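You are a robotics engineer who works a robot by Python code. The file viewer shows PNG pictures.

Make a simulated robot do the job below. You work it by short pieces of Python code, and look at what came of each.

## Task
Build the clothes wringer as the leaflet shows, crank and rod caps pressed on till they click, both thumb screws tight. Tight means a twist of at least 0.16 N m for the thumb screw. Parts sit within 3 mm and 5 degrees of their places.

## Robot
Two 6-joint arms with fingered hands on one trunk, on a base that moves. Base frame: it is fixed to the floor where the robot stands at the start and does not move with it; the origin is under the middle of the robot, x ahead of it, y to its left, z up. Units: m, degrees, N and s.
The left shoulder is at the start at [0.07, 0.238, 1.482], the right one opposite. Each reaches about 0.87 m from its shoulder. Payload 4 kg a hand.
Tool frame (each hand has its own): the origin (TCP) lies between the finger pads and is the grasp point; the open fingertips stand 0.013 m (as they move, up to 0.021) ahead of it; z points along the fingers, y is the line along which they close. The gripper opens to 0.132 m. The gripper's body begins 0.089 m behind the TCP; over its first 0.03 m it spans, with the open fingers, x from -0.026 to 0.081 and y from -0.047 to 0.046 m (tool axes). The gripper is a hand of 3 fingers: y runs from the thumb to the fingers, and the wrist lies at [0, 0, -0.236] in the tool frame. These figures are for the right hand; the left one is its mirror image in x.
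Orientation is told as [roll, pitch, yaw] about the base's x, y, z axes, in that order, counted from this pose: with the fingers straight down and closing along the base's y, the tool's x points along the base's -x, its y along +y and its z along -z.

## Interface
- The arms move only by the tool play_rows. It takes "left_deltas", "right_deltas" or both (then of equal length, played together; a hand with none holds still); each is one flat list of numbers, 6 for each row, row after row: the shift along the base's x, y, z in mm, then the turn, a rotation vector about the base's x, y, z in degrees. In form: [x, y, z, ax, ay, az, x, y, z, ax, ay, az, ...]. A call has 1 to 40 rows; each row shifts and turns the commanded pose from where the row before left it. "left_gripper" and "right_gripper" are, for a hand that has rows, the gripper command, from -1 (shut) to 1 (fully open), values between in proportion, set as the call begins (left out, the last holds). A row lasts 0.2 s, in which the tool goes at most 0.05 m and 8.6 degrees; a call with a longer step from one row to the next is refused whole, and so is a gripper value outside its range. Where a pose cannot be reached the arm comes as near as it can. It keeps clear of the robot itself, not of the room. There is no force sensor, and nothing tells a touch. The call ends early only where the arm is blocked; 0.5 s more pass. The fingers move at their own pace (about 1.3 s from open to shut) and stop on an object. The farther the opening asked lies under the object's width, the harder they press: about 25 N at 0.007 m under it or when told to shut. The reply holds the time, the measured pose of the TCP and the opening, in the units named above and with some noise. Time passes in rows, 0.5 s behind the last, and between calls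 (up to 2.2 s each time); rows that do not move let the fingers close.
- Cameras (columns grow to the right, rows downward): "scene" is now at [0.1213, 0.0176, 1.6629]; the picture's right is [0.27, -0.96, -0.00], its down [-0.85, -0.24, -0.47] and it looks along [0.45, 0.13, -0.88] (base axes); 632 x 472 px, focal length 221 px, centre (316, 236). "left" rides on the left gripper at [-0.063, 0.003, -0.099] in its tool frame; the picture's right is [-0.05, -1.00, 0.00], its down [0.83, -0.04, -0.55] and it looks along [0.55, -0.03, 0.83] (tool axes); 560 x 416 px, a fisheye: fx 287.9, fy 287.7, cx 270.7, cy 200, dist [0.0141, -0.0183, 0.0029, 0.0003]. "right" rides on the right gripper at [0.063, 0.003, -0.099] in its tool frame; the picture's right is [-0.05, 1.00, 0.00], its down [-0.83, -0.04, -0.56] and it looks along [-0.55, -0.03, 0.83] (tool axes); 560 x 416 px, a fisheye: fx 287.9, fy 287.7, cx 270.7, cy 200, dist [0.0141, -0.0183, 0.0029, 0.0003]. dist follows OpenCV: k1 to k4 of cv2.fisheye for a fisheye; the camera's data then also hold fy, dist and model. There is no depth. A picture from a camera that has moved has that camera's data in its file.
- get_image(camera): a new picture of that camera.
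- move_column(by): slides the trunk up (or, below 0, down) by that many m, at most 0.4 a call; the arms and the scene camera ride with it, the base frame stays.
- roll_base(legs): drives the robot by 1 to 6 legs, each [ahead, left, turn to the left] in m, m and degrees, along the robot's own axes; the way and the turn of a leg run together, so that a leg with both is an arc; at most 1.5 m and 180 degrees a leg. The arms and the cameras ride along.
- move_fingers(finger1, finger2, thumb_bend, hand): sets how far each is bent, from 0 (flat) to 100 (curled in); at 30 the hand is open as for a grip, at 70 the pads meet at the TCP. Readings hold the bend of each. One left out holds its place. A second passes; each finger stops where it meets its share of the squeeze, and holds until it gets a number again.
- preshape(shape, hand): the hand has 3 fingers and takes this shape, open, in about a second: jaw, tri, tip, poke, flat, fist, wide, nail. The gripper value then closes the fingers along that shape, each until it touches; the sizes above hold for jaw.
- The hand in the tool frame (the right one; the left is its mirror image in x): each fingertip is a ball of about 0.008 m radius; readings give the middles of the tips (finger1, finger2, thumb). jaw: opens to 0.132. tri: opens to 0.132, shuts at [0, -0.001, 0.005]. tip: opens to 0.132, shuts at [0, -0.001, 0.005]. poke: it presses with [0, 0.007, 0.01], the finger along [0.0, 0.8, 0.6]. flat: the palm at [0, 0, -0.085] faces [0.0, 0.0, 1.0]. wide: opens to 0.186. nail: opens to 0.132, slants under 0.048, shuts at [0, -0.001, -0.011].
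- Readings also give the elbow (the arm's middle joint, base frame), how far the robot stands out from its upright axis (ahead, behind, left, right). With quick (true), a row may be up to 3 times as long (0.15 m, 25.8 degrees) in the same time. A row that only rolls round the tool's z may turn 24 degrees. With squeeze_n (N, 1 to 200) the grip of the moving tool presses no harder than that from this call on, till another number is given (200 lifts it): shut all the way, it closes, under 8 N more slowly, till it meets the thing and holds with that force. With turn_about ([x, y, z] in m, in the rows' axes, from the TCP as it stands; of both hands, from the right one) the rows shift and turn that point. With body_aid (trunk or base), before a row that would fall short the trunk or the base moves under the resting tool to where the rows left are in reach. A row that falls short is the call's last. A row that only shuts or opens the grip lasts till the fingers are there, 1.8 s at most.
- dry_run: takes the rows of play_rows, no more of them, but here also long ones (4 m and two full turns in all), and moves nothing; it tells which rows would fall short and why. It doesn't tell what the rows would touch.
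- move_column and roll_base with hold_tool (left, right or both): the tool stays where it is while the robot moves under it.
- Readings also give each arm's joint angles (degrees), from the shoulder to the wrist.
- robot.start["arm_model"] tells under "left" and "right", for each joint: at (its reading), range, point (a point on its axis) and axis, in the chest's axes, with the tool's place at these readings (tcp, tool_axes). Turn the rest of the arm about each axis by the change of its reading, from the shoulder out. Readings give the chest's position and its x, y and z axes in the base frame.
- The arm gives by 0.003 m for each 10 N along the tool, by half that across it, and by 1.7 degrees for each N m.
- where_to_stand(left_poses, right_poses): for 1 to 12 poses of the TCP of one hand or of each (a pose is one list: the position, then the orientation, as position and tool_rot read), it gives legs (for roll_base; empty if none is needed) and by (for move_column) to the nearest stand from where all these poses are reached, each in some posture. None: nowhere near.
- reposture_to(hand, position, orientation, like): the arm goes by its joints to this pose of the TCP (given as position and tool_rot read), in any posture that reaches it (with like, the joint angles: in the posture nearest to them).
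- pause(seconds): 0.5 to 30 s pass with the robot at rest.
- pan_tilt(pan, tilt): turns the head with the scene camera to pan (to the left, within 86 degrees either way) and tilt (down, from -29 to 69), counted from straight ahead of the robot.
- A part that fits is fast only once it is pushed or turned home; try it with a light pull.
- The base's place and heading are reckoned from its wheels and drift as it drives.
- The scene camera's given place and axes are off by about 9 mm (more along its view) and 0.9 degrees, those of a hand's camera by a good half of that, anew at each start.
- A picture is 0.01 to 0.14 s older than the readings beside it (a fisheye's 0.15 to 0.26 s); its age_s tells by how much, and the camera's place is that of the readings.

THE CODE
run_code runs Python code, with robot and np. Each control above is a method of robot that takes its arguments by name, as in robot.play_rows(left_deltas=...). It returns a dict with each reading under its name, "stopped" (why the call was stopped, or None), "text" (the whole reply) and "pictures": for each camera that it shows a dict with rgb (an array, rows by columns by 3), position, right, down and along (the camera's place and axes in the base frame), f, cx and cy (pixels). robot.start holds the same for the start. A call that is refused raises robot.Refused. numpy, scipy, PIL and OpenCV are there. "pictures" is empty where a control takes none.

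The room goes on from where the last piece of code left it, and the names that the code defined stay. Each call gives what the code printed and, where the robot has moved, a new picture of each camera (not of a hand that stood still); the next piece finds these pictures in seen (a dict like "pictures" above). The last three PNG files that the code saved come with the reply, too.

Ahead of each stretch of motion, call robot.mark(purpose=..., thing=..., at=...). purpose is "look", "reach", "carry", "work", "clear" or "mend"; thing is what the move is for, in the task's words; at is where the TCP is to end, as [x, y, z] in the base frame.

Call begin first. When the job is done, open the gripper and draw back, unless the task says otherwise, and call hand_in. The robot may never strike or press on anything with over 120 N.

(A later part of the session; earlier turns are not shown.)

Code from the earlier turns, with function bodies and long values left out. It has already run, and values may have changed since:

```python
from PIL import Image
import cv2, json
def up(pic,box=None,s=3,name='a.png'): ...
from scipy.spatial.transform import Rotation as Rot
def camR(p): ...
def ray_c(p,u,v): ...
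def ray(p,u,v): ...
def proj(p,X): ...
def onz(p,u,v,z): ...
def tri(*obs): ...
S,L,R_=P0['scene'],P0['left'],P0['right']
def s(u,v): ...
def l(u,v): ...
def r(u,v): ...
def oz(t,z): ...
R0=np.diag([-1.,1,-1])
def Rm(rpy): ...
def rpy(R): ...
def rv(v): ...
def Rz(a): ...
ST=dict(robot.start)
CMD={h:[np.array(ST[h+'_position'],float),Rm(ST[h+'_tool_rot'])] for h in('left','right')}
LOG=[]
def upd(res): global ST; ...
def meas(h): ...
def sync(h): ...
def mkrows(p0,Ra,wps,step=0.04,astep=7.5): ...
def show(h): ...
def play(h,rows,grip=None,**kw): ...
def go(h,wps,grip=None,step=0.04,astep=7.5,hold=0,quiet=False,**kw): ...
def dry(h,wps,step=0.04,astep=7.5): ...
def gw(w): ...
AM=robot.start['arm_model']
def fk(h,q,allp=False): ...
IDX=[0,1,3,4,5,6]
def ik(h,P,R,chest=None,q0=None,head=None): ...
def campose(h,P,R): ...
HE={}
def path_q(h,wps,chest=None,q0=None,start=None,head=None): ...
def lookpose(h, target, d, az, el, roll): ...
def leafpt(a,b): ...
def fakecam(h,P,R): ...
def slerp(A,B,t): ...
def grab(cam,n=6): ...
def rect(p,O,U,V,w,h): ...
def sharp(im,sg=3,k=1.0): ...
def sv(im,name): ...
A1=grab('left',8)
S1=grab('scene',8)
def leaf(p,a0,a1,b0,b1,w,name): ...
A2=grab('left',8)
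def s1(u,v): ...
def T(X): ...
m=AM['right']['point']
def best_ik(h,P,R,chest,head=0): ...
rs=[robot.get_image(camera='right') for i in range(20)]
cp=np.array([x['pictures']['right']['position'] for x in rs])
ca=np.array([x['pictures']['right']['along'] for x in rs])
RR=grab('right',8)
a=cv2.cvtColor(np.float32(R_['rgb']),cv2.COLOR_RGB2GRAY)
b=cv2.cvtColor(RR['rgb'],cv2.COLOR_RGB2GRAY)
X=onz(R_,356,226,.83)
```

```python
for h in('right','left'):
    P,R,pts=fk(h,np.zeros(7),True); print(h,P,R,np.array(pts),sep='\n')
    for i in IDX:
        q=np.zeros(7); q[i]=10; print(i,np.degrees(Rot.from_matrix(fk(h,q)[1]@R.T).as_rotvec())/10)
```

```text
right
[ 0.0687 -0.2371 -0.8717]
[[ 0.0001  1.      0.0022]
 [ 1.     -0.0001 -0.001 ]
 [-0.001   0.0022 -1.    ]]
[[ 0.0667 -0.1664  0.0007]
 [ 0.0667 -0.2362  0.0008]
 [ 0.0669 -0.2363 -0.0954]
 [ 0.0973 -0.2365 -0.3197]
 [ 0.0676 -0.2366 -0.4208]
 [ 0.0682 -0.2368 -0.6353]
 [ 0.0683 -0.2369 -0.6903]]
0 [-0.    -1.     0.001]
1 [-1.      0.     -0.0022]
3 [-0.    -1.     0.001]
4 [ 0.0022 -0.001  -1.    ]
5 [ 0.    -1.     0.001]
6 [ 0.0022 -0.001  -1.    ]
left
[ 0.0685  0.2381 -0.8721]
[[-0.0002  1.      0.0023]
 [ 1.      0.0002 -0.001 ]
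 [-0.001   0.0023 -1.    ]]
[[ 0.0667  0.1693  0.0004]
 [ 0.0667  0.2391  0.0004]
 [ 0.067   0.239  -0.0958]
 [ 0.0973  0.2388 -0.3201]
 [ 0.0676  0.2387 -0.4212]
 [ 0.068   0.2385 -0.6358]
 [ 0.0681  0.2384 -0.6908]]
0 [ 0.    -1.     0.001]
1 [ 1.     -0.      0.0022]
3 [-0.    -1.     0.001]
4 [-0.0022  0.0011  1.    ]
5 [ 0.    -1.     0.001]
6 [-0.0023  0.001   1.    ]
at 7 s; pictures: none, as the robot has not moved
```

```python
def Rx_(a): c,s_=np.cos(a),np.sin(a); return np.array([[1,0,0],[0,c,-s_],[0,s_,c]])
def Ry_(a): c,s_=np.cos(a),np.sin(a); return np.array([[c,0,s_],[0,1,0],[-s_,0,c]])
def Rz_(a): c,s_=np.cos(a),np.sin(a); return np.array([[c,-s_,0],[s_,c,0],[0,0,1]])
RZ0=np.array([[0,1,0],[1,0,0],[0,0,-1.]])
UA=np.array([0.03,0,-0.32]); FA=np.array([-0.03,0,-0.315]); LU=np.linalg.norm(UA); LF=np.linalg.norm(FA); AOFF=np.arctan2(.03,.32)+np.arctan2(.03,.315)
LO=np.array([-66,-23,2,-164,-115,-172.]);HI=np.array([170,147,144,164,115,172.])
def aik(h,P,R,st,flip=False):
    """st=(x,y,heading,z of chest) in the frame of P; gives q(6), margin(deg), shoulder, elbow, wrist"""
    sg=1 if h=='left' else -1
    B=Rz_(np.radians(st[2])); c=np.array([st[0],st[1],st[3]])
    Sh=np.array([0.0667,sg*0.238,0]); Wb=np.array(P)-0.236*R[:,2]
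    W=B.T@(Wb-c)-Sh; Rr=B.T@R
    d2=W@W; cs=(d2-LU**2-LF**2)/(2*LU*LF)
    if cs>1: return None,-(np.sqrt(d2)-LU-LF)*500-1,None
    q4=np.arccos(max(cs,-1))+AOFF
    w=UA+Ry_(-q4)@FA
    sn=sg*W[1]/(-w[2])
    if abs(sn)>1: return None,-(abs(sn)-1)*50-1,None
    q2=np.arcsin(sn)
    w2=Rx_(sg*q2)@w
    q1=np.arctan2(W[0],-W[2])-np.arctan2(w2[0],-w2[2])
    Ru=Ry_(-q1)@Rx_(sg*q2); M=(Ru@Ry_(-q4)).T@Rr@RZ0.T   # = Rz(sg q5) Ry(-q6) Rz(sg q7)
    b=np.arccos(np.clip(M[2,2],-1,1)); a=np.arctan2(M[1,2],M[0,2]); c_=np.arctan2(M[2,1],-M[2,0])
    if flip: b=-b; a+=np.pi; c_+=np.pi
    wr=lambda x:(x+np.pi)%(2*np.pi)-np.pi
    q=np.degrees([wr(q1),q2,q4,wr(sg*a),-b,wr(sg*c_)])
    mg=min((q-LO).min(),(HI-q).min(),q[2]-22,80-q[1],abs(q[4])-10)
    return q,mg,(c+B@Sh,c+B@(Sh+Ru@UA),Wb)
print(aik('right',*meas('right'),(0.002,0,0,1.482))[:2],ST['right_joint angles'])
print(aik('left',*meas('left'),(0.002,0,0,1.482))[:2],ST['left_joint angles'])
def G(yaw=0,fwd=0,side=0):
    """fingers down, turned by yaw; then leaning so that the fingers point forward (fwd) / to the left (side), in the frame's axes"""
    return rv([side,0,0])@rv([0,-fwd,0])@Rz(yaw)@R0
def segd(a,b,c,d):
    t=np.linspace(0,1,8)[:,None]; p=a+(b-a)*t; v=d-c
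    k=np.clip((p-c)@v/(v@v),0,1)[:,None]; return np.linalg.norm(p-(c+k*v),axis=1).min()
RODS0=[np.array([0.018+dx,dy,0]) for dx in(-.027,.027) for dy in (-.145,.145)]
def clear(pp):
    Sh,E,W=pp; m=9
    for r_ in RODS0:
        a=r_+[0,0,.85];b=r_+[0,0,1.02]
        m=min(m,segd(E,W,a,b)-0.05,segd(Sh,E,a,b)-0.06)
    return m
def score(h,poses,st):
    m=99
    for P,R in poses:
        q,mg,pp=aik(h,P,R,st)
        if q is not None: mg=min(mg,clear(pp)*300)
        m=min(m,mg)
    return m
def cheekposes(t):
    return dict(pick=[((0.20,-0.257,z),G(-10,t)) for z in(.88,.95)]+[((0.225,-0.332,z),G(15,t)) for z in(.88,.97)],
      R=[((-0.005,-0.145,z),G(0,t)) for z in(.92,1.12)],L=[((-0.005,0.145,z),G(0,t)) for z in(.92,1.12)])
out=[]
for t in(30,40):
  cp=cheekposes(t); al=cp['pick']+cp['R']+cp['L']
  for hd in(0,10,20,30,40,50):
    b=[]
    for x in(-0.55,-0.5,-0.46,-0.42):
      for y in np.arange(-0.3,0.41,0.05):
        for z in (1.49,1.43,1.37):
            b.append((round(score('right',al,(x,y,hd,z)),1),x,round(y,2),z))
    print(t,hd,sorted(b)[-3:])
```

```text
(array([-13.5735,  54.1543,  95.9048,  53.2676, -80.0191, -85.1605]), np.float64(25.84571682596207)) [-15.1, 55.9, 0.0, 97.2, 54.6, -79.0, -84.0]
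(array([  7.9001,  28.6477,  71.7597,  25.5609, -64.1623, -83.9958]), np.float64(49.75970935138007)) [6.9, 29.2, 0.0, 73.3, 26.0, -64.4, -83.3]
30 0 [(np.float64(-17.5), -0.42, np.float64(-0.0), 1.37), (np.float64(-17.5), -0.42, np.float64(0.25), 1.43), (np.float64(-13.8), -0.42, np.float64(-0.1), 1.49)]
30 10 [(np.float64(-16.3), -0.46, np.float64(0.15), 1.43), (np.float64(-13.5), -0.46, np.float64(0.1), 1.49), (np.float64(-12.6), -0.42, np.float64(0.15), 1.49)]
30 20 [(np.float64(-19.2), -0.42, np.float64(-0.0), 1.49), (np.float64(-16.5), -0.55, np.float64(0.1), 1.43), (np.float64(-16.5), -0.42, np.float64(0.05), 1.49)]
30 30 [(np.float64(-13.5), -0.42, np.float64(-0.0), 1.49), (np.float64(-13.3), -0.55, np.float64(0.05), 1.49), (np.float64(-10.6), -0.55, np.float64(-0.0), 1.49)]
30 40 [(np.float64(-6.2), -0.55, np.float64(-0.15), 1.49), (np.float64(-4.8), -0.55, np.float64(-0.1), 1.49), (np.float64(-3.5), -0.55, np.float64(-0.05), 1.49)]
30 50 [(np.float64(-0.9), -0.55, np.float64(-0.2), 1.43), (np.float64(3.2), -0.55, np.float64(-0.2), 1.49), (np.float64(5.0), -0.55, np.float64(-0.15), 1.49)]
40 0 [(np.float64(-18.1), -0.42, np.float64(0.15), 1.49), (np.float64(-17.5), -0.46, np.float64(0.2), 1.43), (np.float64(-14.7), -0.42, np.float64(-0.1), 1.49)]
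40 10 [(np.float64(-14.0), -0.46, np.float64(0.1), 1.49), (np.float64(-11.9), -0.5, np.float64(0.15), 1.43), (np.float64(-11.1), -0.46, np.float64(0.15), 1.49)]
40 20 [(np.float64(-14.5), -0.42, np.float64(0.1), 1.49), (np.float64(-12.4), -0.46, np.float64(0.05), 1.49), (np.float64(-10.0), -0.46, np.float64(0.1), 1.49)]
40 30 [(np.float64(-14.7), -0.42, np.float64(-0.0), 1.49), (np.float64(-12.0), -0.55, np.float64(0.05), 1.49), (np.float64(-11.5), -0.42, np.float64(0.05), 1.49)]
40 40 [(np.float64(-10.3), -0.55, np.float64(-0.2), 1.49), (np.float64(-10.2), -0.55, np.float64(-0.1), 1.49), (np.float64(-8.2), -0.55, np.float64(-0.05), 1.49)]
40 50 [(np.float64(-3.1), -0.55, np.float64(-0.15), 1.43), (np.float64(-1.3), -0.55, np.float64(-0.2), 1.49), (np.float64(-0.4), -0.55, np.float64(-0.15), 1.49)]
at 7 s; pictures: none, as the robot has not moved
```

```python
def bestz(h,poses,x,y,hd,zs=(1.49,1.45,1.41,1.37,1.33)):
    b=[(score(h,poses,(x,y,hd,z)),z) for z in zs]
    for m,z in b:
        if m>=8: return m,z
    return max(b)
cp=cheekposes(30)
TASK=dict(
 pickA=('right',cp['pick'][:2]),pickB=('right',cp['pick'][2:]),chR=('right',cp['R']),chL=('right',cp['L']),
 blueP=('left',[((0.011,0.385,z),G(-90)) for z in(.83,1.0)]),
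 rollS=('left',[((0.018,0.0,z),G(-90,0,-15)) for z in(.88,1.06)]),
 crankP=('right',[((0.24,-0.44,z),G(100)) for z in(.81,.9)]),
 boardP=('right',[((0.126,-0.18,z),G(90)) for z in(.81,.93)]),
 boardS=('right',[((-0.08,0,z),G(90,0,15)) for z in(.885,.93)]),
 pegP=('right',[((x,-0.285,z),G(0,20)) for z in(.84,.92) for x in(.06,.01)]),
 pegS=('right',[((-0.08,y,z),G(90,0,20)) for z in(.9,.93) for y in(-.07,.07)]),
 brRP=('right',[((0.11,-0.357,z),G(20,20)) for z in(.81,.9)]),
 brLP=('right',[((0.13,0,z),G(-20,20)) for z in(.81,1.05)]),
 hiR=('right',[((0.018,-.145,z),G(0,20)) for z in(.96,1.06)]),
 hiL=('right',[((0.018,.145,z),G(0,20)) for z in(.96,1.06)]),
 sprP=('right',[((-0.07,-0.47,z),G(0,20)) for z in(.82,.9)]),
 barP=('right',[((0.244,0,z),G(90)) for z in(.81,.9)]),
 barS=('right',[((0.018,0,z),G(90)) for z in(1.0,1.05)]),
 scrR=('right',[((0.018,-.145,z),G(90)) for z in(1.03,1.08)]),
 scrL=('right',[((0.018,.145,z),G(90)) for z in(1.03,1.08)]))
ys=np.arange(-0.3,0.51,0.05)
for hd,x in((0,-0.40),(0,-0.46),(20,-0.44),(20,-0.50)):
    print('heading',hd,'x',x); print('       '+' '.join('%5.2f'%y for y in ys))
    for k,(h,ps) in TASK.items():
        row=[bestz(h,ps,x,y,hd) for y in ys]
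        print('%-7s'%k+' '.join(('%2d/%02d'%(min(m,99),round((1.49-z)*100)) if m>0 else '  .  ') for m,z in row))
```

```text
.     .     .     .     .     .     .     .     .     .    2/12  3/12   .     .     .    1/00
brRP     .    4/00 11/00 18/00 25/00 30/00 30/00 23/00 12/00 19/04 20/08 17/12  7/16   .     .     .     .  
brLP     .     .     .     .     .     .     .     .     .    5/00 15/00 22/00 24/00 24/00 17/00 24/04 12/04
hiR      .     .     .     .     .     .     .    7/00 17/00 18/00 21/00 25/00 11/00   .     .     .    1/00
hiL      .     .     .     .     .     .     .     .     .     .     .     .     .   11/00 18/00 19/00 22/00
sprP    6/00 18/00 28/00 35/00 34/00 31/00 28/00 26/00 25/00 18/00 14/04  2/08  1/16   .     .     .     .  
barP     .     .     .     .     .     .     .     .     .     .     .     .     .     .     .     .     .  
barS     .     .     .     .     .     .     .     .     .     .     .     .     .     .    3/08  5/16  2/16
scrR     .     .     .     .     .     .     .     .     .     .     .    2/04  5/12  4/16   .    2/00 12/00
scrL     .     .     .     .     .     .     .     .     .     .     .     .     .     .     .     .     .  
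heading 0 x -0.46
       -0.30 -0.25 -0.20 -0.15 -0.10 -0.05 -0.00  0.05  0.10  0.15  0.20  0.25  0.30  0.35  0.40  0.45  0.50
pickA    .     .    2/04  7/04 13/04 11/00 11/00  8/00 21/04 13/04 18/08 18/12 13/16   .     .     .     .  
pickB    .    4/08  8/04 14/04 16/04 15/04 10/04 20/08  9/08 11/12  6/16   .     .     .     .     .     .  
chR      .     .     .     .     .     .     .    4/00 12/00 13/00 16/00 13/00   .     .     .     .     .  
chL      .     .     .     .     .     .     .     .     .     .     .     .     .    9/00 12/00 14/00 17/00
blueP    .   11/16 14/12 15/08 16/04 17/00 15/00 12/00 10/00  9/00 10/00  5/00   .     .     .     .     .  
rollS   7/00  4/00  2/00  2/00  3/00  0/00   .     .     .     .     .     .     .     .     .     .     .  
crankP   .     .     .     .     .     .     .     .     .     .     .     .     .     .     .     .     .  
boardP   .     .     .     .    1/12   .     .     .     .     .     .    0/16   .     .     .     .     .  
boardS   .     .     .     .     .     .     .     .     .     .     .    1/16  7/16  6/16  1/16  3/00 10/00
pegP     .     .     .    5/00 13/00 22/00 28/00 28/00 28/00 28/00 16/00 19/04 18/08 11/12   .     .     .  
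pegS     .     .     .     .     .     .     .     .     .     .     .    0/12  3/16   .     .    1/16   .  
brRP    0/04  6/04  8/00 12/00 13/00  9/00 24/04 17/04 24/08  9/08  8/12   .     .     .     .     .     .  
brLP     .     .     .     .     .     .     .     .    0/04  8/04 16/04 19/04 20/04 16/04 20/08 16/08 19/12
hiR      .     .     .     .     .     .     .   11/00 18/00 21/00 26/00 32/00 31/00 25/00 21/00 19/00 20/00
hiL      .     .     .     .     .     .     .     .     .     .     .     .    1/00 14/00 19/00 21/00 27/00
sprP    9/00 19/00 27/00 35/00 37/00 35/00 32/00 30/00 23/00 23/04 17/08  5/16   .     .     .     .     .  
barP     .     .     .     .     .     .     .     .     .     .     .     .     .     .     .     .     .  
barS     .     .     .     .     .     .     .     .     .     .     .     .     .     .     .     .     .  
scrR     .     .     .     .     .     .     .     .     .     .     .     .     .     .    3/00 11/00 15/00
scrL     .     .     .     .     .     .     .     .     .     .     .     .     .     .     .     .     .  
heading 20 x -0.44
       -0.30 -0.25 -0.20 -0.15 -0.10 -0.05 -0.00  0.05  0.10  0.15  0.20  0.25  0.30  0.35  0.40  0.45  0.50
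pickA  10/00 15/00 22/00 25/00 25/00 25/00 25/00 25/00 25/00 24/00 22/00 20/04 12/08  6/12   .     .     .  
pickB  20/00 25/00 31/00 36/00 34/00 32/00 29/00 26/00 18/00 21/04 13/08  7/12   .     .     .     .     .  
chR      .     .     .     .     .     .     .     .     .     .     .     .     .     .     .     .     .  
chL      .     .     .     .     .     .     .     .     .     .     .    0/00   .     .     .     .     .  
blueP    .     .     .    6/12  7/08  5/08  9/04  9/04  4/04   .     .     .     .     .     .     .     .  
rollS   4/00  4/00  0/00   .     .     .     .     .     .     .     .     .     .     .     .     .     .  
crankP   .     .     .     .    1/16   .     .     .     .     .     .     .     .     .     .     .     .  
boardP  3/12  9/08 10/04  8/04  9/00  7/04  5/08  4/12  4/12  4/16  1/16   .     .     .    0/16   .     .  
boardS   .     .     .     .     .    0/00  7/00  9/00 11/00 13/00 13/00 12/00  8/00  1/00   .     .    2/00
pegP     .    6/00 16/00 25/00 28/00 28/00 28/00 28/00 21/00 14/00  9/00  6/00   .     .     .     .     .  
pegS     .     .     .     .     .     .    1/00  6/00  8/00 10/00  8/00  0/00   .    2/00   .     .    2/00
brRP   19/00 25/00 31/00 37/00 35/00 32/00 29/00 26/00 17/00 18/04  8/08   .     .     .     .     .     .  
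brLP     .     .     .     .     .    2/00  9/00 17/00 20/00 22/00 26/00 28/00 22/00  5/00   .     .     .  
hiR      .     .     .     .     .   15/00 12/00 11/00 12/00   .     .     .     .     .     .     .     .  
hiL      .     .     .     .     .     .     .     .     .     .    2/00 14/00 12/00 11/00  5/00   .     .  
sprP   26/00 27/00 23/00 18/00 13/00  7/00  3/00   .     .    6/00   .     .     .     .     .     .     .  
barP     .     .     .     .     .     .     .    8/16  5/16  1/16   .     .     .     .     .     .     .  
barS     .     .     .     .     .     .    2/00   .     .    1/00  8/00 21/00  6/00   .     .     .     .  
scrR     .     .     .     .     .     .     .    4/00 20/00   .     .     .     .     .     .     .     .  
scrL     .     .     .     .     .     .     .     .     .     .     .     .     .    6/00 19/00   .     .  
heading 20 x -0.5
       -0.30 -0.25 -0.20 -0.15 -0.10 -0.05 -0.00  0.05  0.10  0.15  0.20  0.25  0.30  0.35  0.40  0.45  0.50
pickA  14/04  9/00 20/00 25/00 25/00 25/00 25/00 24/00 18/00 24/04 11/04 11/08 12/16   .     .     .     .  
pickB  20/04 10/00 16/00 19/00 18/00 15/00 26/04 18/04 21/08 21/12 16/16   .     .     .     .     .     .  
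chR      .     .     .     .     .   10/00  7/00  6/00   .     .     .     .     .     .     .     .     .  
chL      .     .     .     .     .     .     .     .     .     .     .    9/00  7/00  6/00   .     .     .  
blueP    .     .     .     .     .    2/16  5/12  4/12  3/12   .     .     .     .     .     .     .     .  
rollS   0/08  0/08  0/08   .     .     .     .     .     .     .     .     .     .     .     .     .     .  
crankP   .     .     .     .     .     .     .     .     .     .     .     .     .     .     .     .     .  
boardP   .    8/16  8/12  8/08  7/08  5/12  3/16  2/16  0/16   .     .     .     .     .     .     .     .  
boardS   .     .     .     .    1/00  7/00 10/00 10/00 10/00 11/00 10/00  8/00 10/04   .     .    1/00 12/00
pegP    6/00 12/00 20/00 28/00 28/00 28/00 28/00 28/00 27/00 22/00 18/00  4/04   .     .     .     .     .  
pegS     .     .     .     .     .    1/00  8/00  9/00  9/00  8/00 10/04  3/04   .    2/00   .     .     .  
brRP   19/00 25/00 28/00 29/00 27/00 23/00 16/00 25/04 13/04 15/08 12/12  0/16   .     .     .     .     .  
brLP     .     .     .     .    1/08  7/08 14/04 17/04 15/00 20/00 21/00 20/00 16/00 17/04  7/04   .     .  
hiR      .     .     .    0/00 10/00 17/00 18/00 21/00 22/00   .     .     .     .     .     .     .     .  
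hiL      .     .     .     .     .     .     .     .     .    2/00 12/00 17/00 19/00 21/00 22/00   .     .  
sprP   29/00 36/00 33/00 29/00 24/00 19/00 11/00  7/00  9/00  7/04   .     .     .     .     .     .     .  
barP     .     .     .     .     .     .     .     .     .     .     .     .     .     .     .     .     .  
barS     .     .     .     .    0/00  5/00  3/00  1/00  0/00  2/00  7/00 14/00 17/00 12/00   .     .     .  
scrR     .     .    2/00   .     .     .     .    2/00 11/00 21/00  3/00   .     .     .     .     .    1/00
scrL     .     .     .     .     .     .     .     .    1/00   .     .     .     .    4/00 13/00 18/00   .
at 7 s; pictures: none, as the robot has not moved
```

```python
def orth(R): u,_,vt=np.linalg.svd(R); return u@vt
def nominal(h):
    sx=-1 if h=='left' else 1
    return np.array([sx*0.063,0.003,-0.099]),HE[h][1]
CAL={h:list(nominal(h)) for h in('left','right')}
INTR=dict(f=287.9,fy=287.7,cx=270.7,cy=200.0,dist=np.array([0.0141,-0.0183,0.0029,0.0003]),model='fisheye')
def mkcam(pos,Rc,rgb=None):
    c=dict(INTR); c['position']=np.array(pos); c['right'],c['down'],c['along']=Rc.T; c['rgb']=rgb; return c
def toolcam(h,rgb=None): return mkcam(CAL[h][0],CAL[h][1],rgb)
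def sphere_sil(c,C,r,n=60):
    o=np.array(c['position']); d=np.array(C)-o; D=np.linalg.norm(d); d/=D
    a=np.cross(d,[0.3,0.5,0.81]); a/=np.linalg.norm(a); b=np.cross(d,a); t=np.linspace(0,2*np.pi,n)[:,None]
    return o+d*(D-r*r/D)+r*np.sqrt(1-r*r/D/D)*(np.cos(t)*a+np.sin(t)*b)
def view(c,box=None,s=3,curves=(),pts=(),name='a.png',gamma=1.0,grid=0,ret=False):
    rgb=np.asarray(c['rgb'],np.float32)
    if box is None: box=(0,0,rgb.shape[1],rgb.shape[0])
    x0,y0,x1,y1=[int(round(v)) for v in box]
    W,H=int((x1-x0)*s),int((y1-y0)*s)
    M=np.array([[1/s,0,x0+.5/s-.5],[0,1/s,y0+.5/s-.5]])
    im=cv2.warpAffine(rgb,M,(W,H),flags=cv2.INTER_CUBIC|cv2.WARP_INVERSE_MAP)
    im=(255*(np.clip(im,0,255)/255)**gamma).astype(np.uint8).copy()
    tp=lambda uv:(np.asarray(uv)-[x0-.5,y0-.5])*s-.5
    for cu in curves:
        col=(255,0,255)
        if isinstance(cu,tuple): cu,col=cu
        cu=np.asarray(cu); uv=proj(c,cu) if cu.shape[-1]==3 else cu
        cv2.polylines(im,[np.round(np.clip(tp(uv),-1e4,1e4)*16).astype(np.int32)],False,col,1,cv2.LINE_AA,4)
    for p in pts:
        p=np.asarray(p,float); uv=proj(c,p) if len(p)==3 else p
        cv2.circle(im,tuple(int(v) for v in np.round(np.clip(tp(uv),-1e4,1e4)*16)),24,(0,255,255),-1,cv2.LINE_AA,4)
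    if grid:
        for x in range(-(-x0//grid)*grid,x1,grid):
            X=int(tp([x,0])[0]); cv2.line(im,(X,0),(X,8),(255,255,0),1); cv2.putText(im,str(x),(X-12,20),0,.4,(255,255,0),1)
        for y in range(-(-y0//grid)*grid,y1,grid):
            Y=int(tp([0,y])[1]); cv2.line(im,(0,Y),(8,Y),(255,255,0),1); cv2.putText(im,str(y),(10,Y+4),0,.4,(255,255,0),1)
    if ret: return im
    Image.fromarray(im).save(name)
TIPS_OPEN={'right':np.array([[.012,.0742,.005],[-.012,.0742,.005],[0,-.075,.0044]]),'left':np.array([[-.012,.0742,.005],[.012,.0742,.005],[0,-.075,.0044]])}
for h,p,nm in(('right',RR,'a.png'),('left',A2,'b.png')):
    c=toolcam(h,p['rgb']); cs=[sphere_sil(c,t,.008) for t in TIPS_OPEN[h]]
    sv(np.hstack([view(c,(60,130,160,240),7,cs,grid=10,ret=True,gamma=.7),view(c,(390,130,490,240),7,cs,grid=10,ret=True,gamma=.7)]),nm)
```

```text
at 7 s; pictures: a.png, b.png
```

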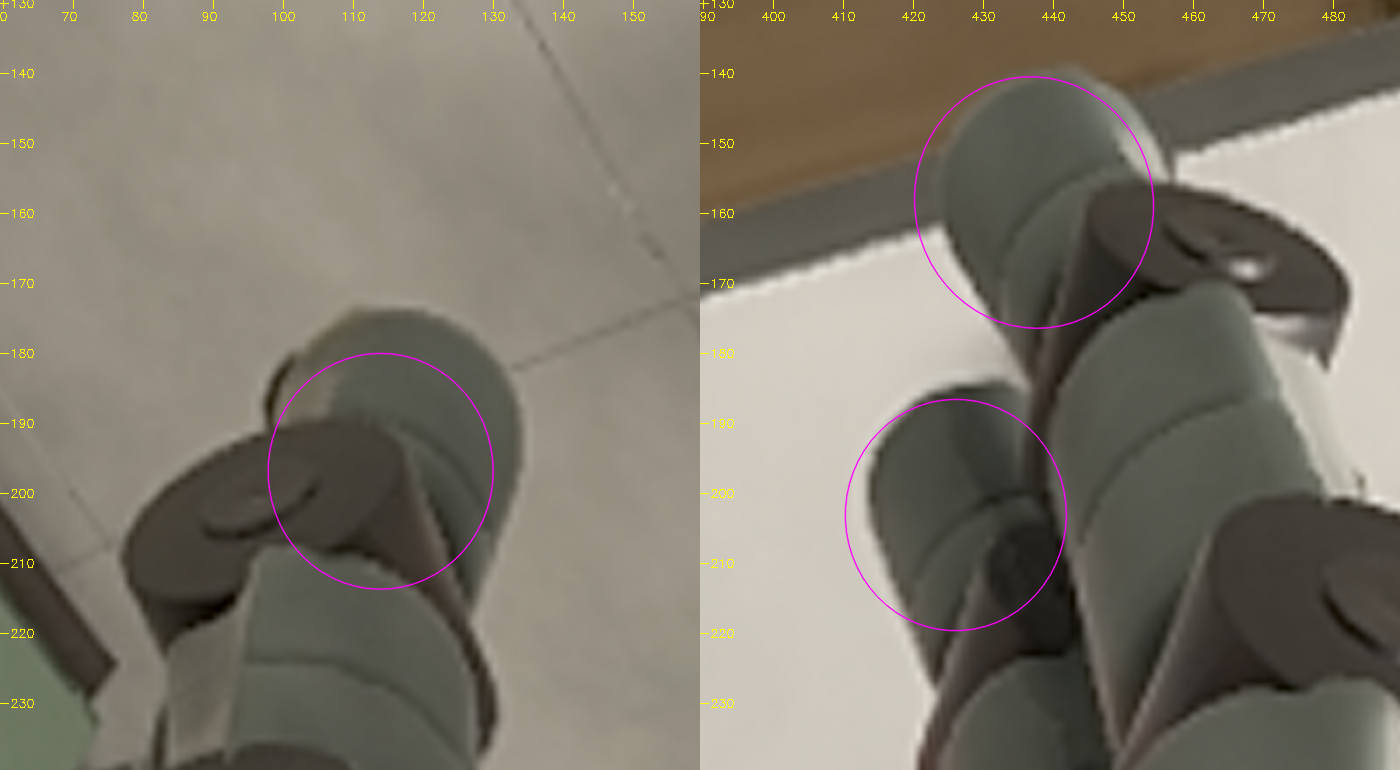

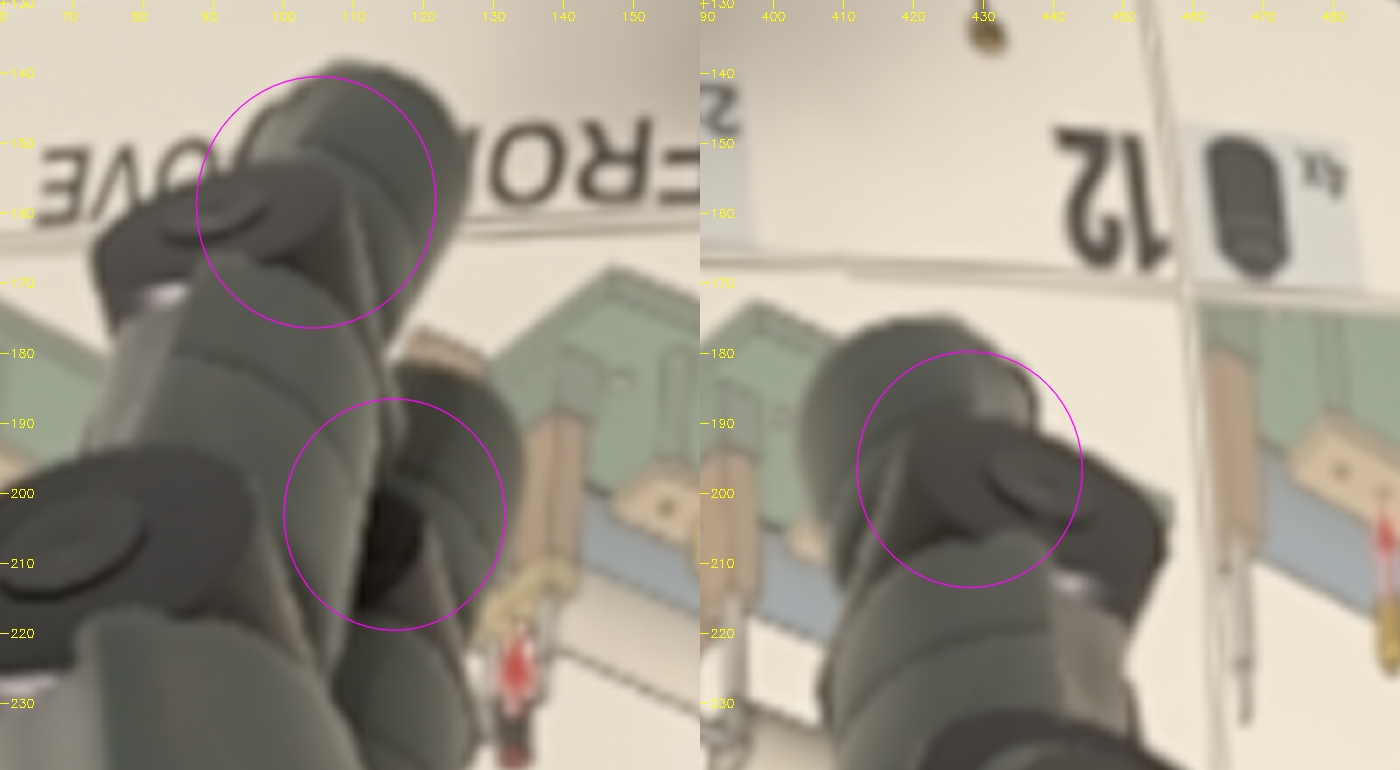

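```python
TW=dict(O=np.array([0.4925,0.068,0.]),a=17.4)
def t2w(P): return TW['O']+Rz(TW['a'])@np.array(P,float)
def w2t(P): return Rz(-TW['a'])@(np.array(P,float)-TW['O'])
def R2w(R): return Rz(TW['a'])@R
def R2t(R): return Rz(-TW['a'])@R
def cmdT(h): return w2t(CMD[h][0]),R2t(CMD[h][1])
def measT(h): p,R=meas(h); return w2t(p),R2t(R)
CHZ=[1.482]
def standT():
    x,y,hd=ST['robot x, y, heading']; p=w2t([x,y,0]); return (p[0],p[1],hd-TW['a'],1.495-ST['trunk travel left (down, up)'][1])
def wT(wps): return [(None if w[0] is None else t2w(w[0]),None if (len(w)<2 or w[1] is None) else R2w(w[1]))+tuple(w[2:]) for w in wps]
def chk(h,wps,st=None,start=None,verbose=True):
    p,R=cmdT(h) if start is None else start; st=standT() if st is None else st
    rows,_,_=mkrows(p,R,wps); ms=[];cl=[];qs=[]
    for r_ in rows:
        p=p+np.array(r_[:3])/1000; R=rv(r_[3:])@R
        q,m,pp=aik(h,p,R,st); ms.append(m); cl.append(clear(pp) if pp else -1); qs.append(q)
    i=int(np.argmin(ms))
    jump=max([np.abs(a-b).max() for a,b in zip(qs,qs[1:]) if a is not None and b is not None]+[0])
    if verbose: print('rows',len(rows),'min margin %.1f at row %d'%(ms[i],i),None if qs[i] is None else np.round(qs[i]),'end q',None if qs[-1] is None else np.round(qs[-1]),'rod clearance %.3f'%min(cl),'max joint step %.0f'%jump)
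    return min(ms),min(cl),jump
def showT(h):
    p,R=measT(h); c,C=cmdT(h)
    print(h,'T pos',p,'err mm',np.round((p-c)*1000,1),'deg',np.round(np.degrees(Rot.from_matrix(R@C.T).as_rotvec()),1),'w',ST[h+'_grip_width'],'bend',ST[h+'_bend'],'q',ST[h+'_joint angles'],'t',ST['time'])
def goT(h,wps,grip=None,force=False,**kw):
    m,cl,j=chk(h,wps)
    if not force and (m<0 or cl<0 or j>45): raise RuntimeError('path not ok')
    res=go(h,wT(wps),grip,quiet=True,**kw); showT(h); return res
def mark(purpose,thing,PT): robot.mark(purpose=purpose,thing=thing,at=[float(v) for v in t2w(PT)])
EPOCH=[0]
def drive(*targets):
    x,y,hd=ST['robot x, y, heading']; x0,y0,h0=x,y,hd; legs=[]
    for (tx,ty,th) in targets:
        D=Rz(-hd)@(t2w([tx,ty,0])-[x,y,0]); a=th+TW['a']-hd; ar=np.radians(a)
        v=Rz(-a/2)@D*((ar/2)/np.sin(ar/2) if abs(ar)>1e-6 else 1)
        legs.append([float(v[0]),float(v[1]),float(a)]); x,y=t2w([tx,ty,0])[:2]; hd+=a
    res=upd(robot.roll_base(legs=legs)); EPOCH[0]+=1
    x1,y1,h1=ST['robot x, y, heading']
    for h in CMD:
        CMD[h]=[Rz(h1-h0)@(CMD[h][0]-[x0,y0,0])+[x1,y1,0],Rz(h1-h0)@CMD[h][1]]
    print('legs',np.round(legs,3),'stand',np.round(standT(),4)); showT('left'); showT('right'); return res
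def column(by):
    t0=ST['trunk travel left (down, up)'][1]
    res=upd(robot.move_column(by=float(by))); d=t0-ST['trunk travel left (down, up)'][1]
    for h in CMD: CMD[h][0]=CMD[h][0]+[0,0,by]
    print('column',by,d); showT('left'); showT('right'); return res
SHOT={}
def shot(name,h='right',n=6):
    p=grab(h,n); p['tcp']=meas(h); p['cmd']=[CMD[h][0].copy(),CMD[h][1].copy()]; p['epoch']=EPOCH[0]; p['hand']=h
    p['tips']=np.array(ST[h+'_fingertips']); p['TW']=dict(TW); p['st']=dict(ST); SHOT[name]=p; return p
Pp=np.array([0.36,0.41,1.02]); Rp=G(90)
wps=[(w2t([0.44,0.45,0.985]),R2t(slerp(CMD['left'][1],Rp,0.3))),(w2t(Pp),R2t(Rp))]
chk('left',wps)
robot.mark(purpose='clear',thing='leaflet',at=[0.36,0.41,1.02])
goT('left',wps,astep=8.3)
shot('L0','left'); shot('R0','right')
mark('reach','side cheek',(-0.11,-0.375,0.985))
drive((-0.47,0.12,0))
shot('L1','left'); shot('R1','right'); S2=grab('scene',6)
```

```text
rows 15 min margin 7.5 at row 14 [ -12.   47.  112.   46.  -93. -165.] end q [ -12.   47.  112.   46.  -93. -165.] rod clearance 0.223 max joint step 6
rows 15 min margin 7.5 at row 14 [ -12.   47.  112.   46.  -93. -165.] end q [ -12.   47.  112.   46.  -93. -165.] rod clearance 0.223 max joint step 6
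left T pos [-0.0243  0.3674  1.0211] err mm [-0.2  1.4  1.1] deg [ 0.2 -0.2 -0. ] w 0.132 bend [30.0, 30.0, 30.0] q [-14.1, 49.9, 0.0, 112.7, 47.7, -90.8, -162.8] t 9.9
legs [[ 0.013  0.039 17.3  ]] stand [-0.4743  0.1173  0.3     1.482 ]
left T pos [-0.1107  0.5268  1.0225] err mm [ 6.5 -0.5  2.5] deg [ 0.1 -0.2 -0.1] w 0.132 bend [30.0, 30.0, 30.0] q [-14.1, 50.2, 0.0, 112.5, 48.1, -90.5, -162.7] t 11.5
right T pos [-0.1122 -0.3804  0.9847] err mm [ 0.7 -2.1 -0.4] deg [ 0.   0.  -0.3] w 0.1319 bend [30.0, 30.0, 30.0] q [-15.0, 55.7, 0.0, 97.1, 54.5, -79.1, -84.1] t 11.5
at 11 s; pictures: scene, right, left
```

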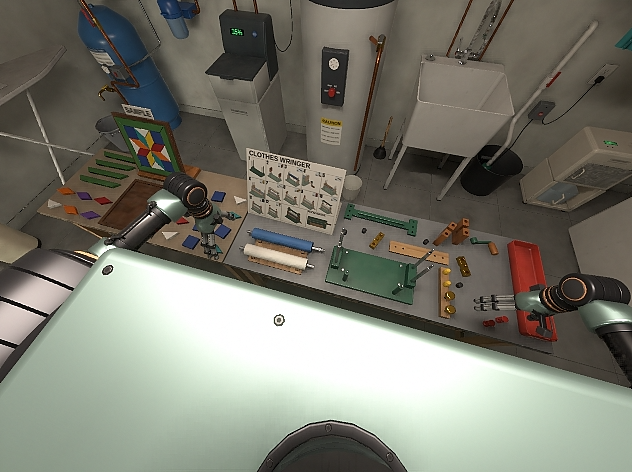

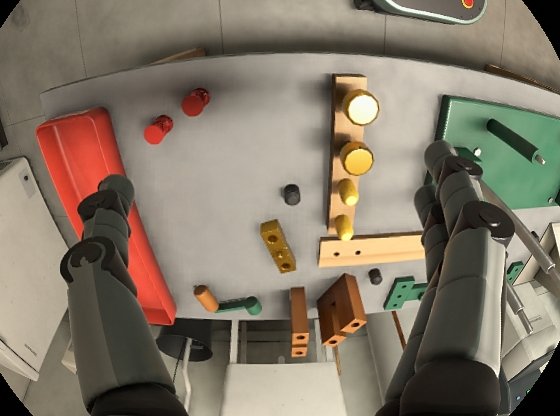

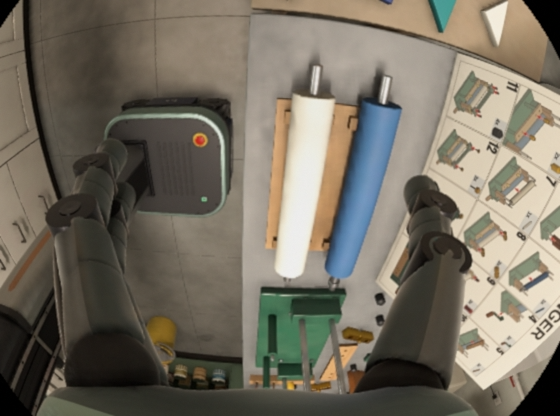

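```python
view(SHOT['R1'],(180,200,420,370),6,grid=10,name='a.png',gamma=.8)
view(SHOT['L1'],(240,260,400,400),7,grid=10,name='b.png',gamma=.8)
view(S2,(410,200,520,280),12,grid=10,name='c.png',gamma=.8)
```

```text
at 11 s; pictures: a.png, b.png, c.png
```

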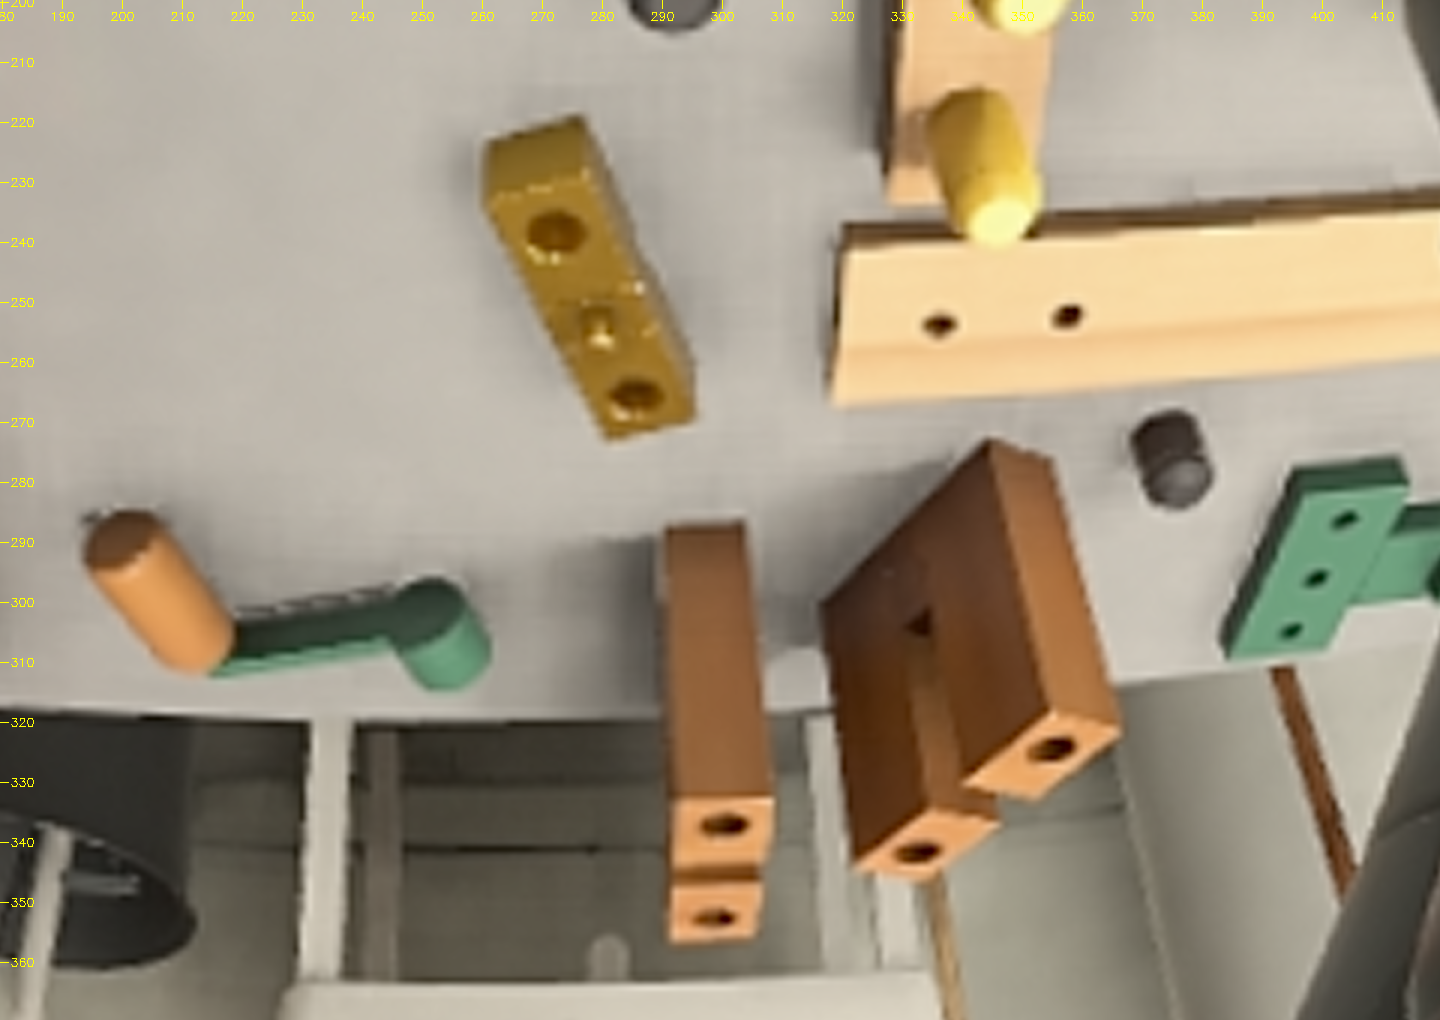

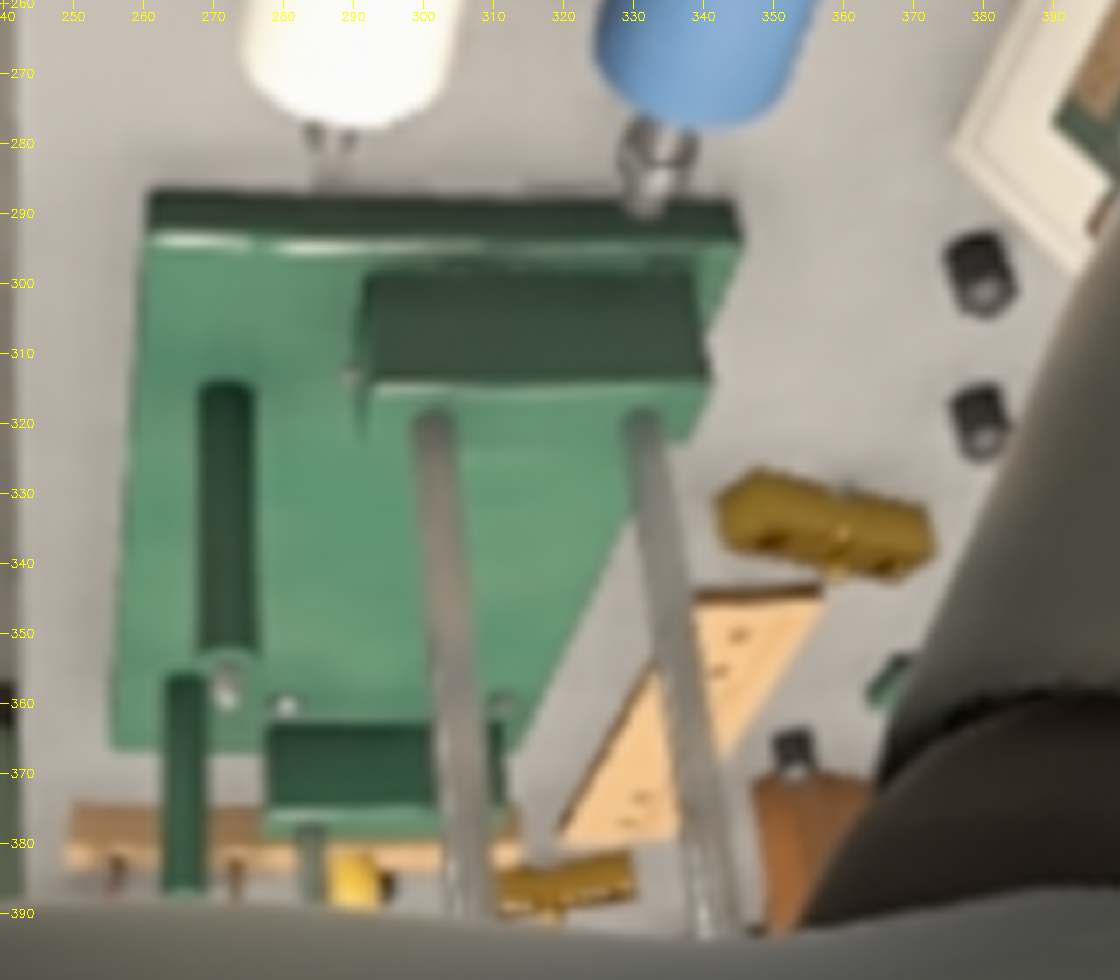

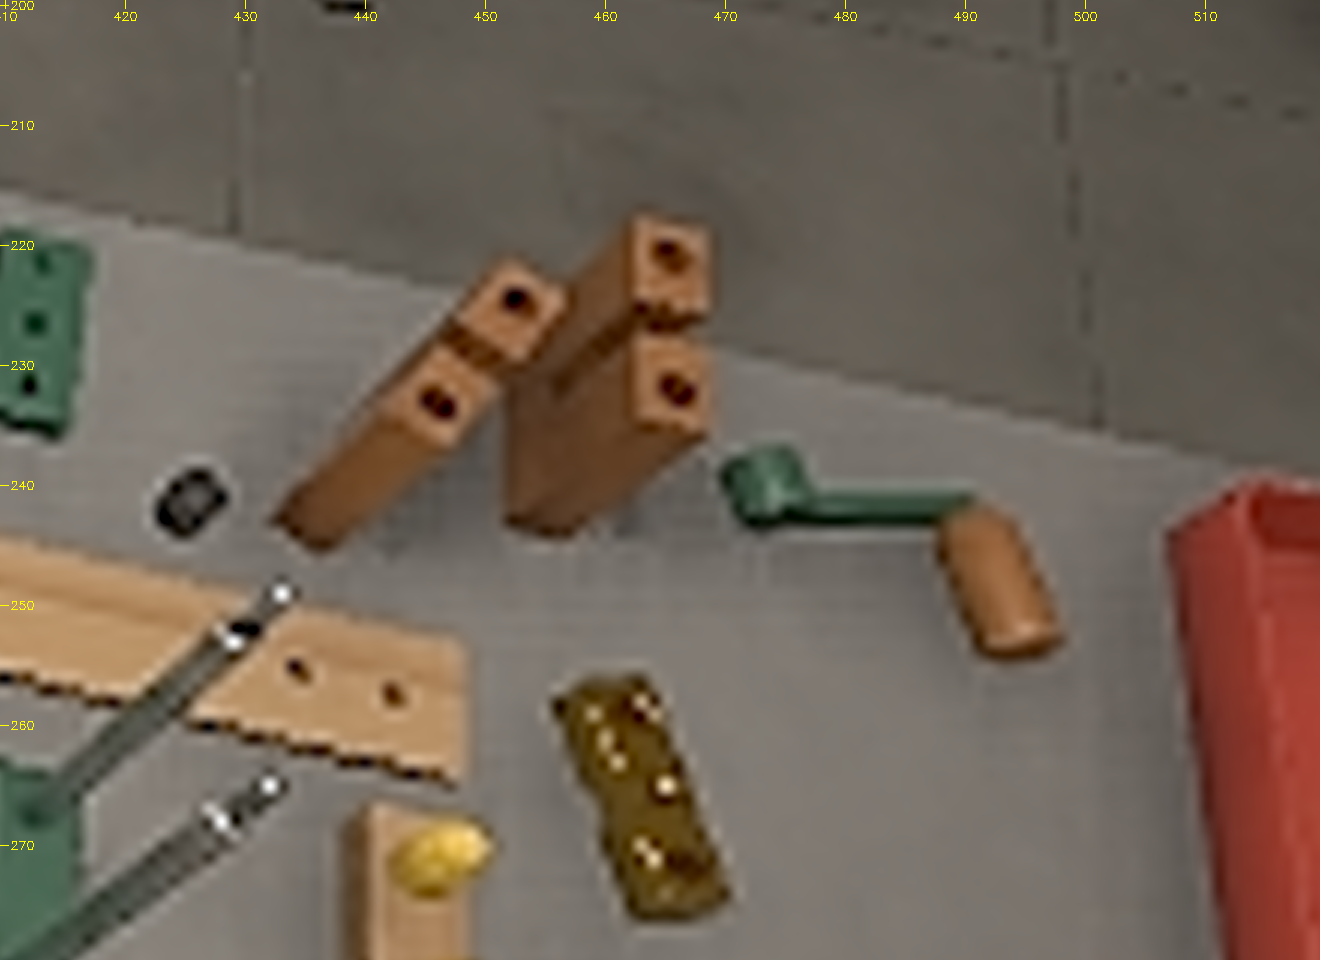

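```python
R1=SHOT['R1'];L1=SHOT['L1'];L0=SHOT['L0']
def zp(p,box,s_):
    return lambda u,v:(p,box[0]+(u+.5)/s_-.5,box[1]+(v+.5)/s_-.5)
a=zp(R1,(180,200),6); b=zp(L1,(240,260),7); c=zp(S2,(410,200),12); d=zp(S1,(360,175),14)
def trT(nm,*o):
    X,e=tri(*o); print(nm,w2t(X),e); return w2t(X)
A_n=trT('A near',a(1052,748),c(437,402),d(378,391)); A_f=trT('A far',a(916,852),c(516,298),d(437,265))
B_n=trT('B near',a(724,825),c(677,388),d(608,318)); B_f=trT('B far',a(714,918),c(671,255),d(573,181))
trT('A bot',a(990,438),c(322,553),d(325,587)); trT('A bot2',a(1053,457),c(270,520),d(268,568))
trT('B bot',a(745,521),c(503,520),d(497,497))
trT('board h1',a(939,325),c(392,693),d(428,708)); trT('board h2',a(1068,316),c(297,669),d(329,711))
for n,f in((A_n,A_f),(B_n,B_f)): print((n+f)/2,np.linalg.norm(f-n),np.degrees(np.arctan2(*(f-n)[1::-1])))
view(R1,(400,70,560,350),4,grid=10,name='a.png',gamma=.8)
view(L0,None,2.5,grid=20,name='b.png',gamma=.8)
```

```text
A near [ 0.2214 -0.2671  0.85  ] [1.9, 0.6, 1.5]
A far [ 0.2751 -0.2966  0.8474] [0.3, 1.3, 1.5]
B near [ 0.2543 -0.3513  0.8446] [0.1, 0.5, 0.5]
B far [ 0.3123 -0.3521  0.8444] [1.4, 1.1, 0.5]
A bot [ 0.2053 -0.2708  0.7569] [5.8, 3.2, 3.2]
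A bot2 [ 0.2126 -0.2511  0.7595] [5.3, 3.2, 3.2]
B bot [ 0.2458 -0.3411  0.7481] [5.6, 1.6, 4.0]
board h1 [ 0.1493 -0.2933  0.7659] [6.5, 2.7, 4.3]
board h2 [ 0.1475 -0.2588  0.7685] [7.0, 3.2, 4.4]
[ 0.2483 -0.2819  0.8487] 0.061282907925804514 -28.741744788698544
[ 0.2833 -0.3517  0.8445] 0.058033144820377046 -0.7287922955547023
at 11 s; pictures: a.png, b.png
```

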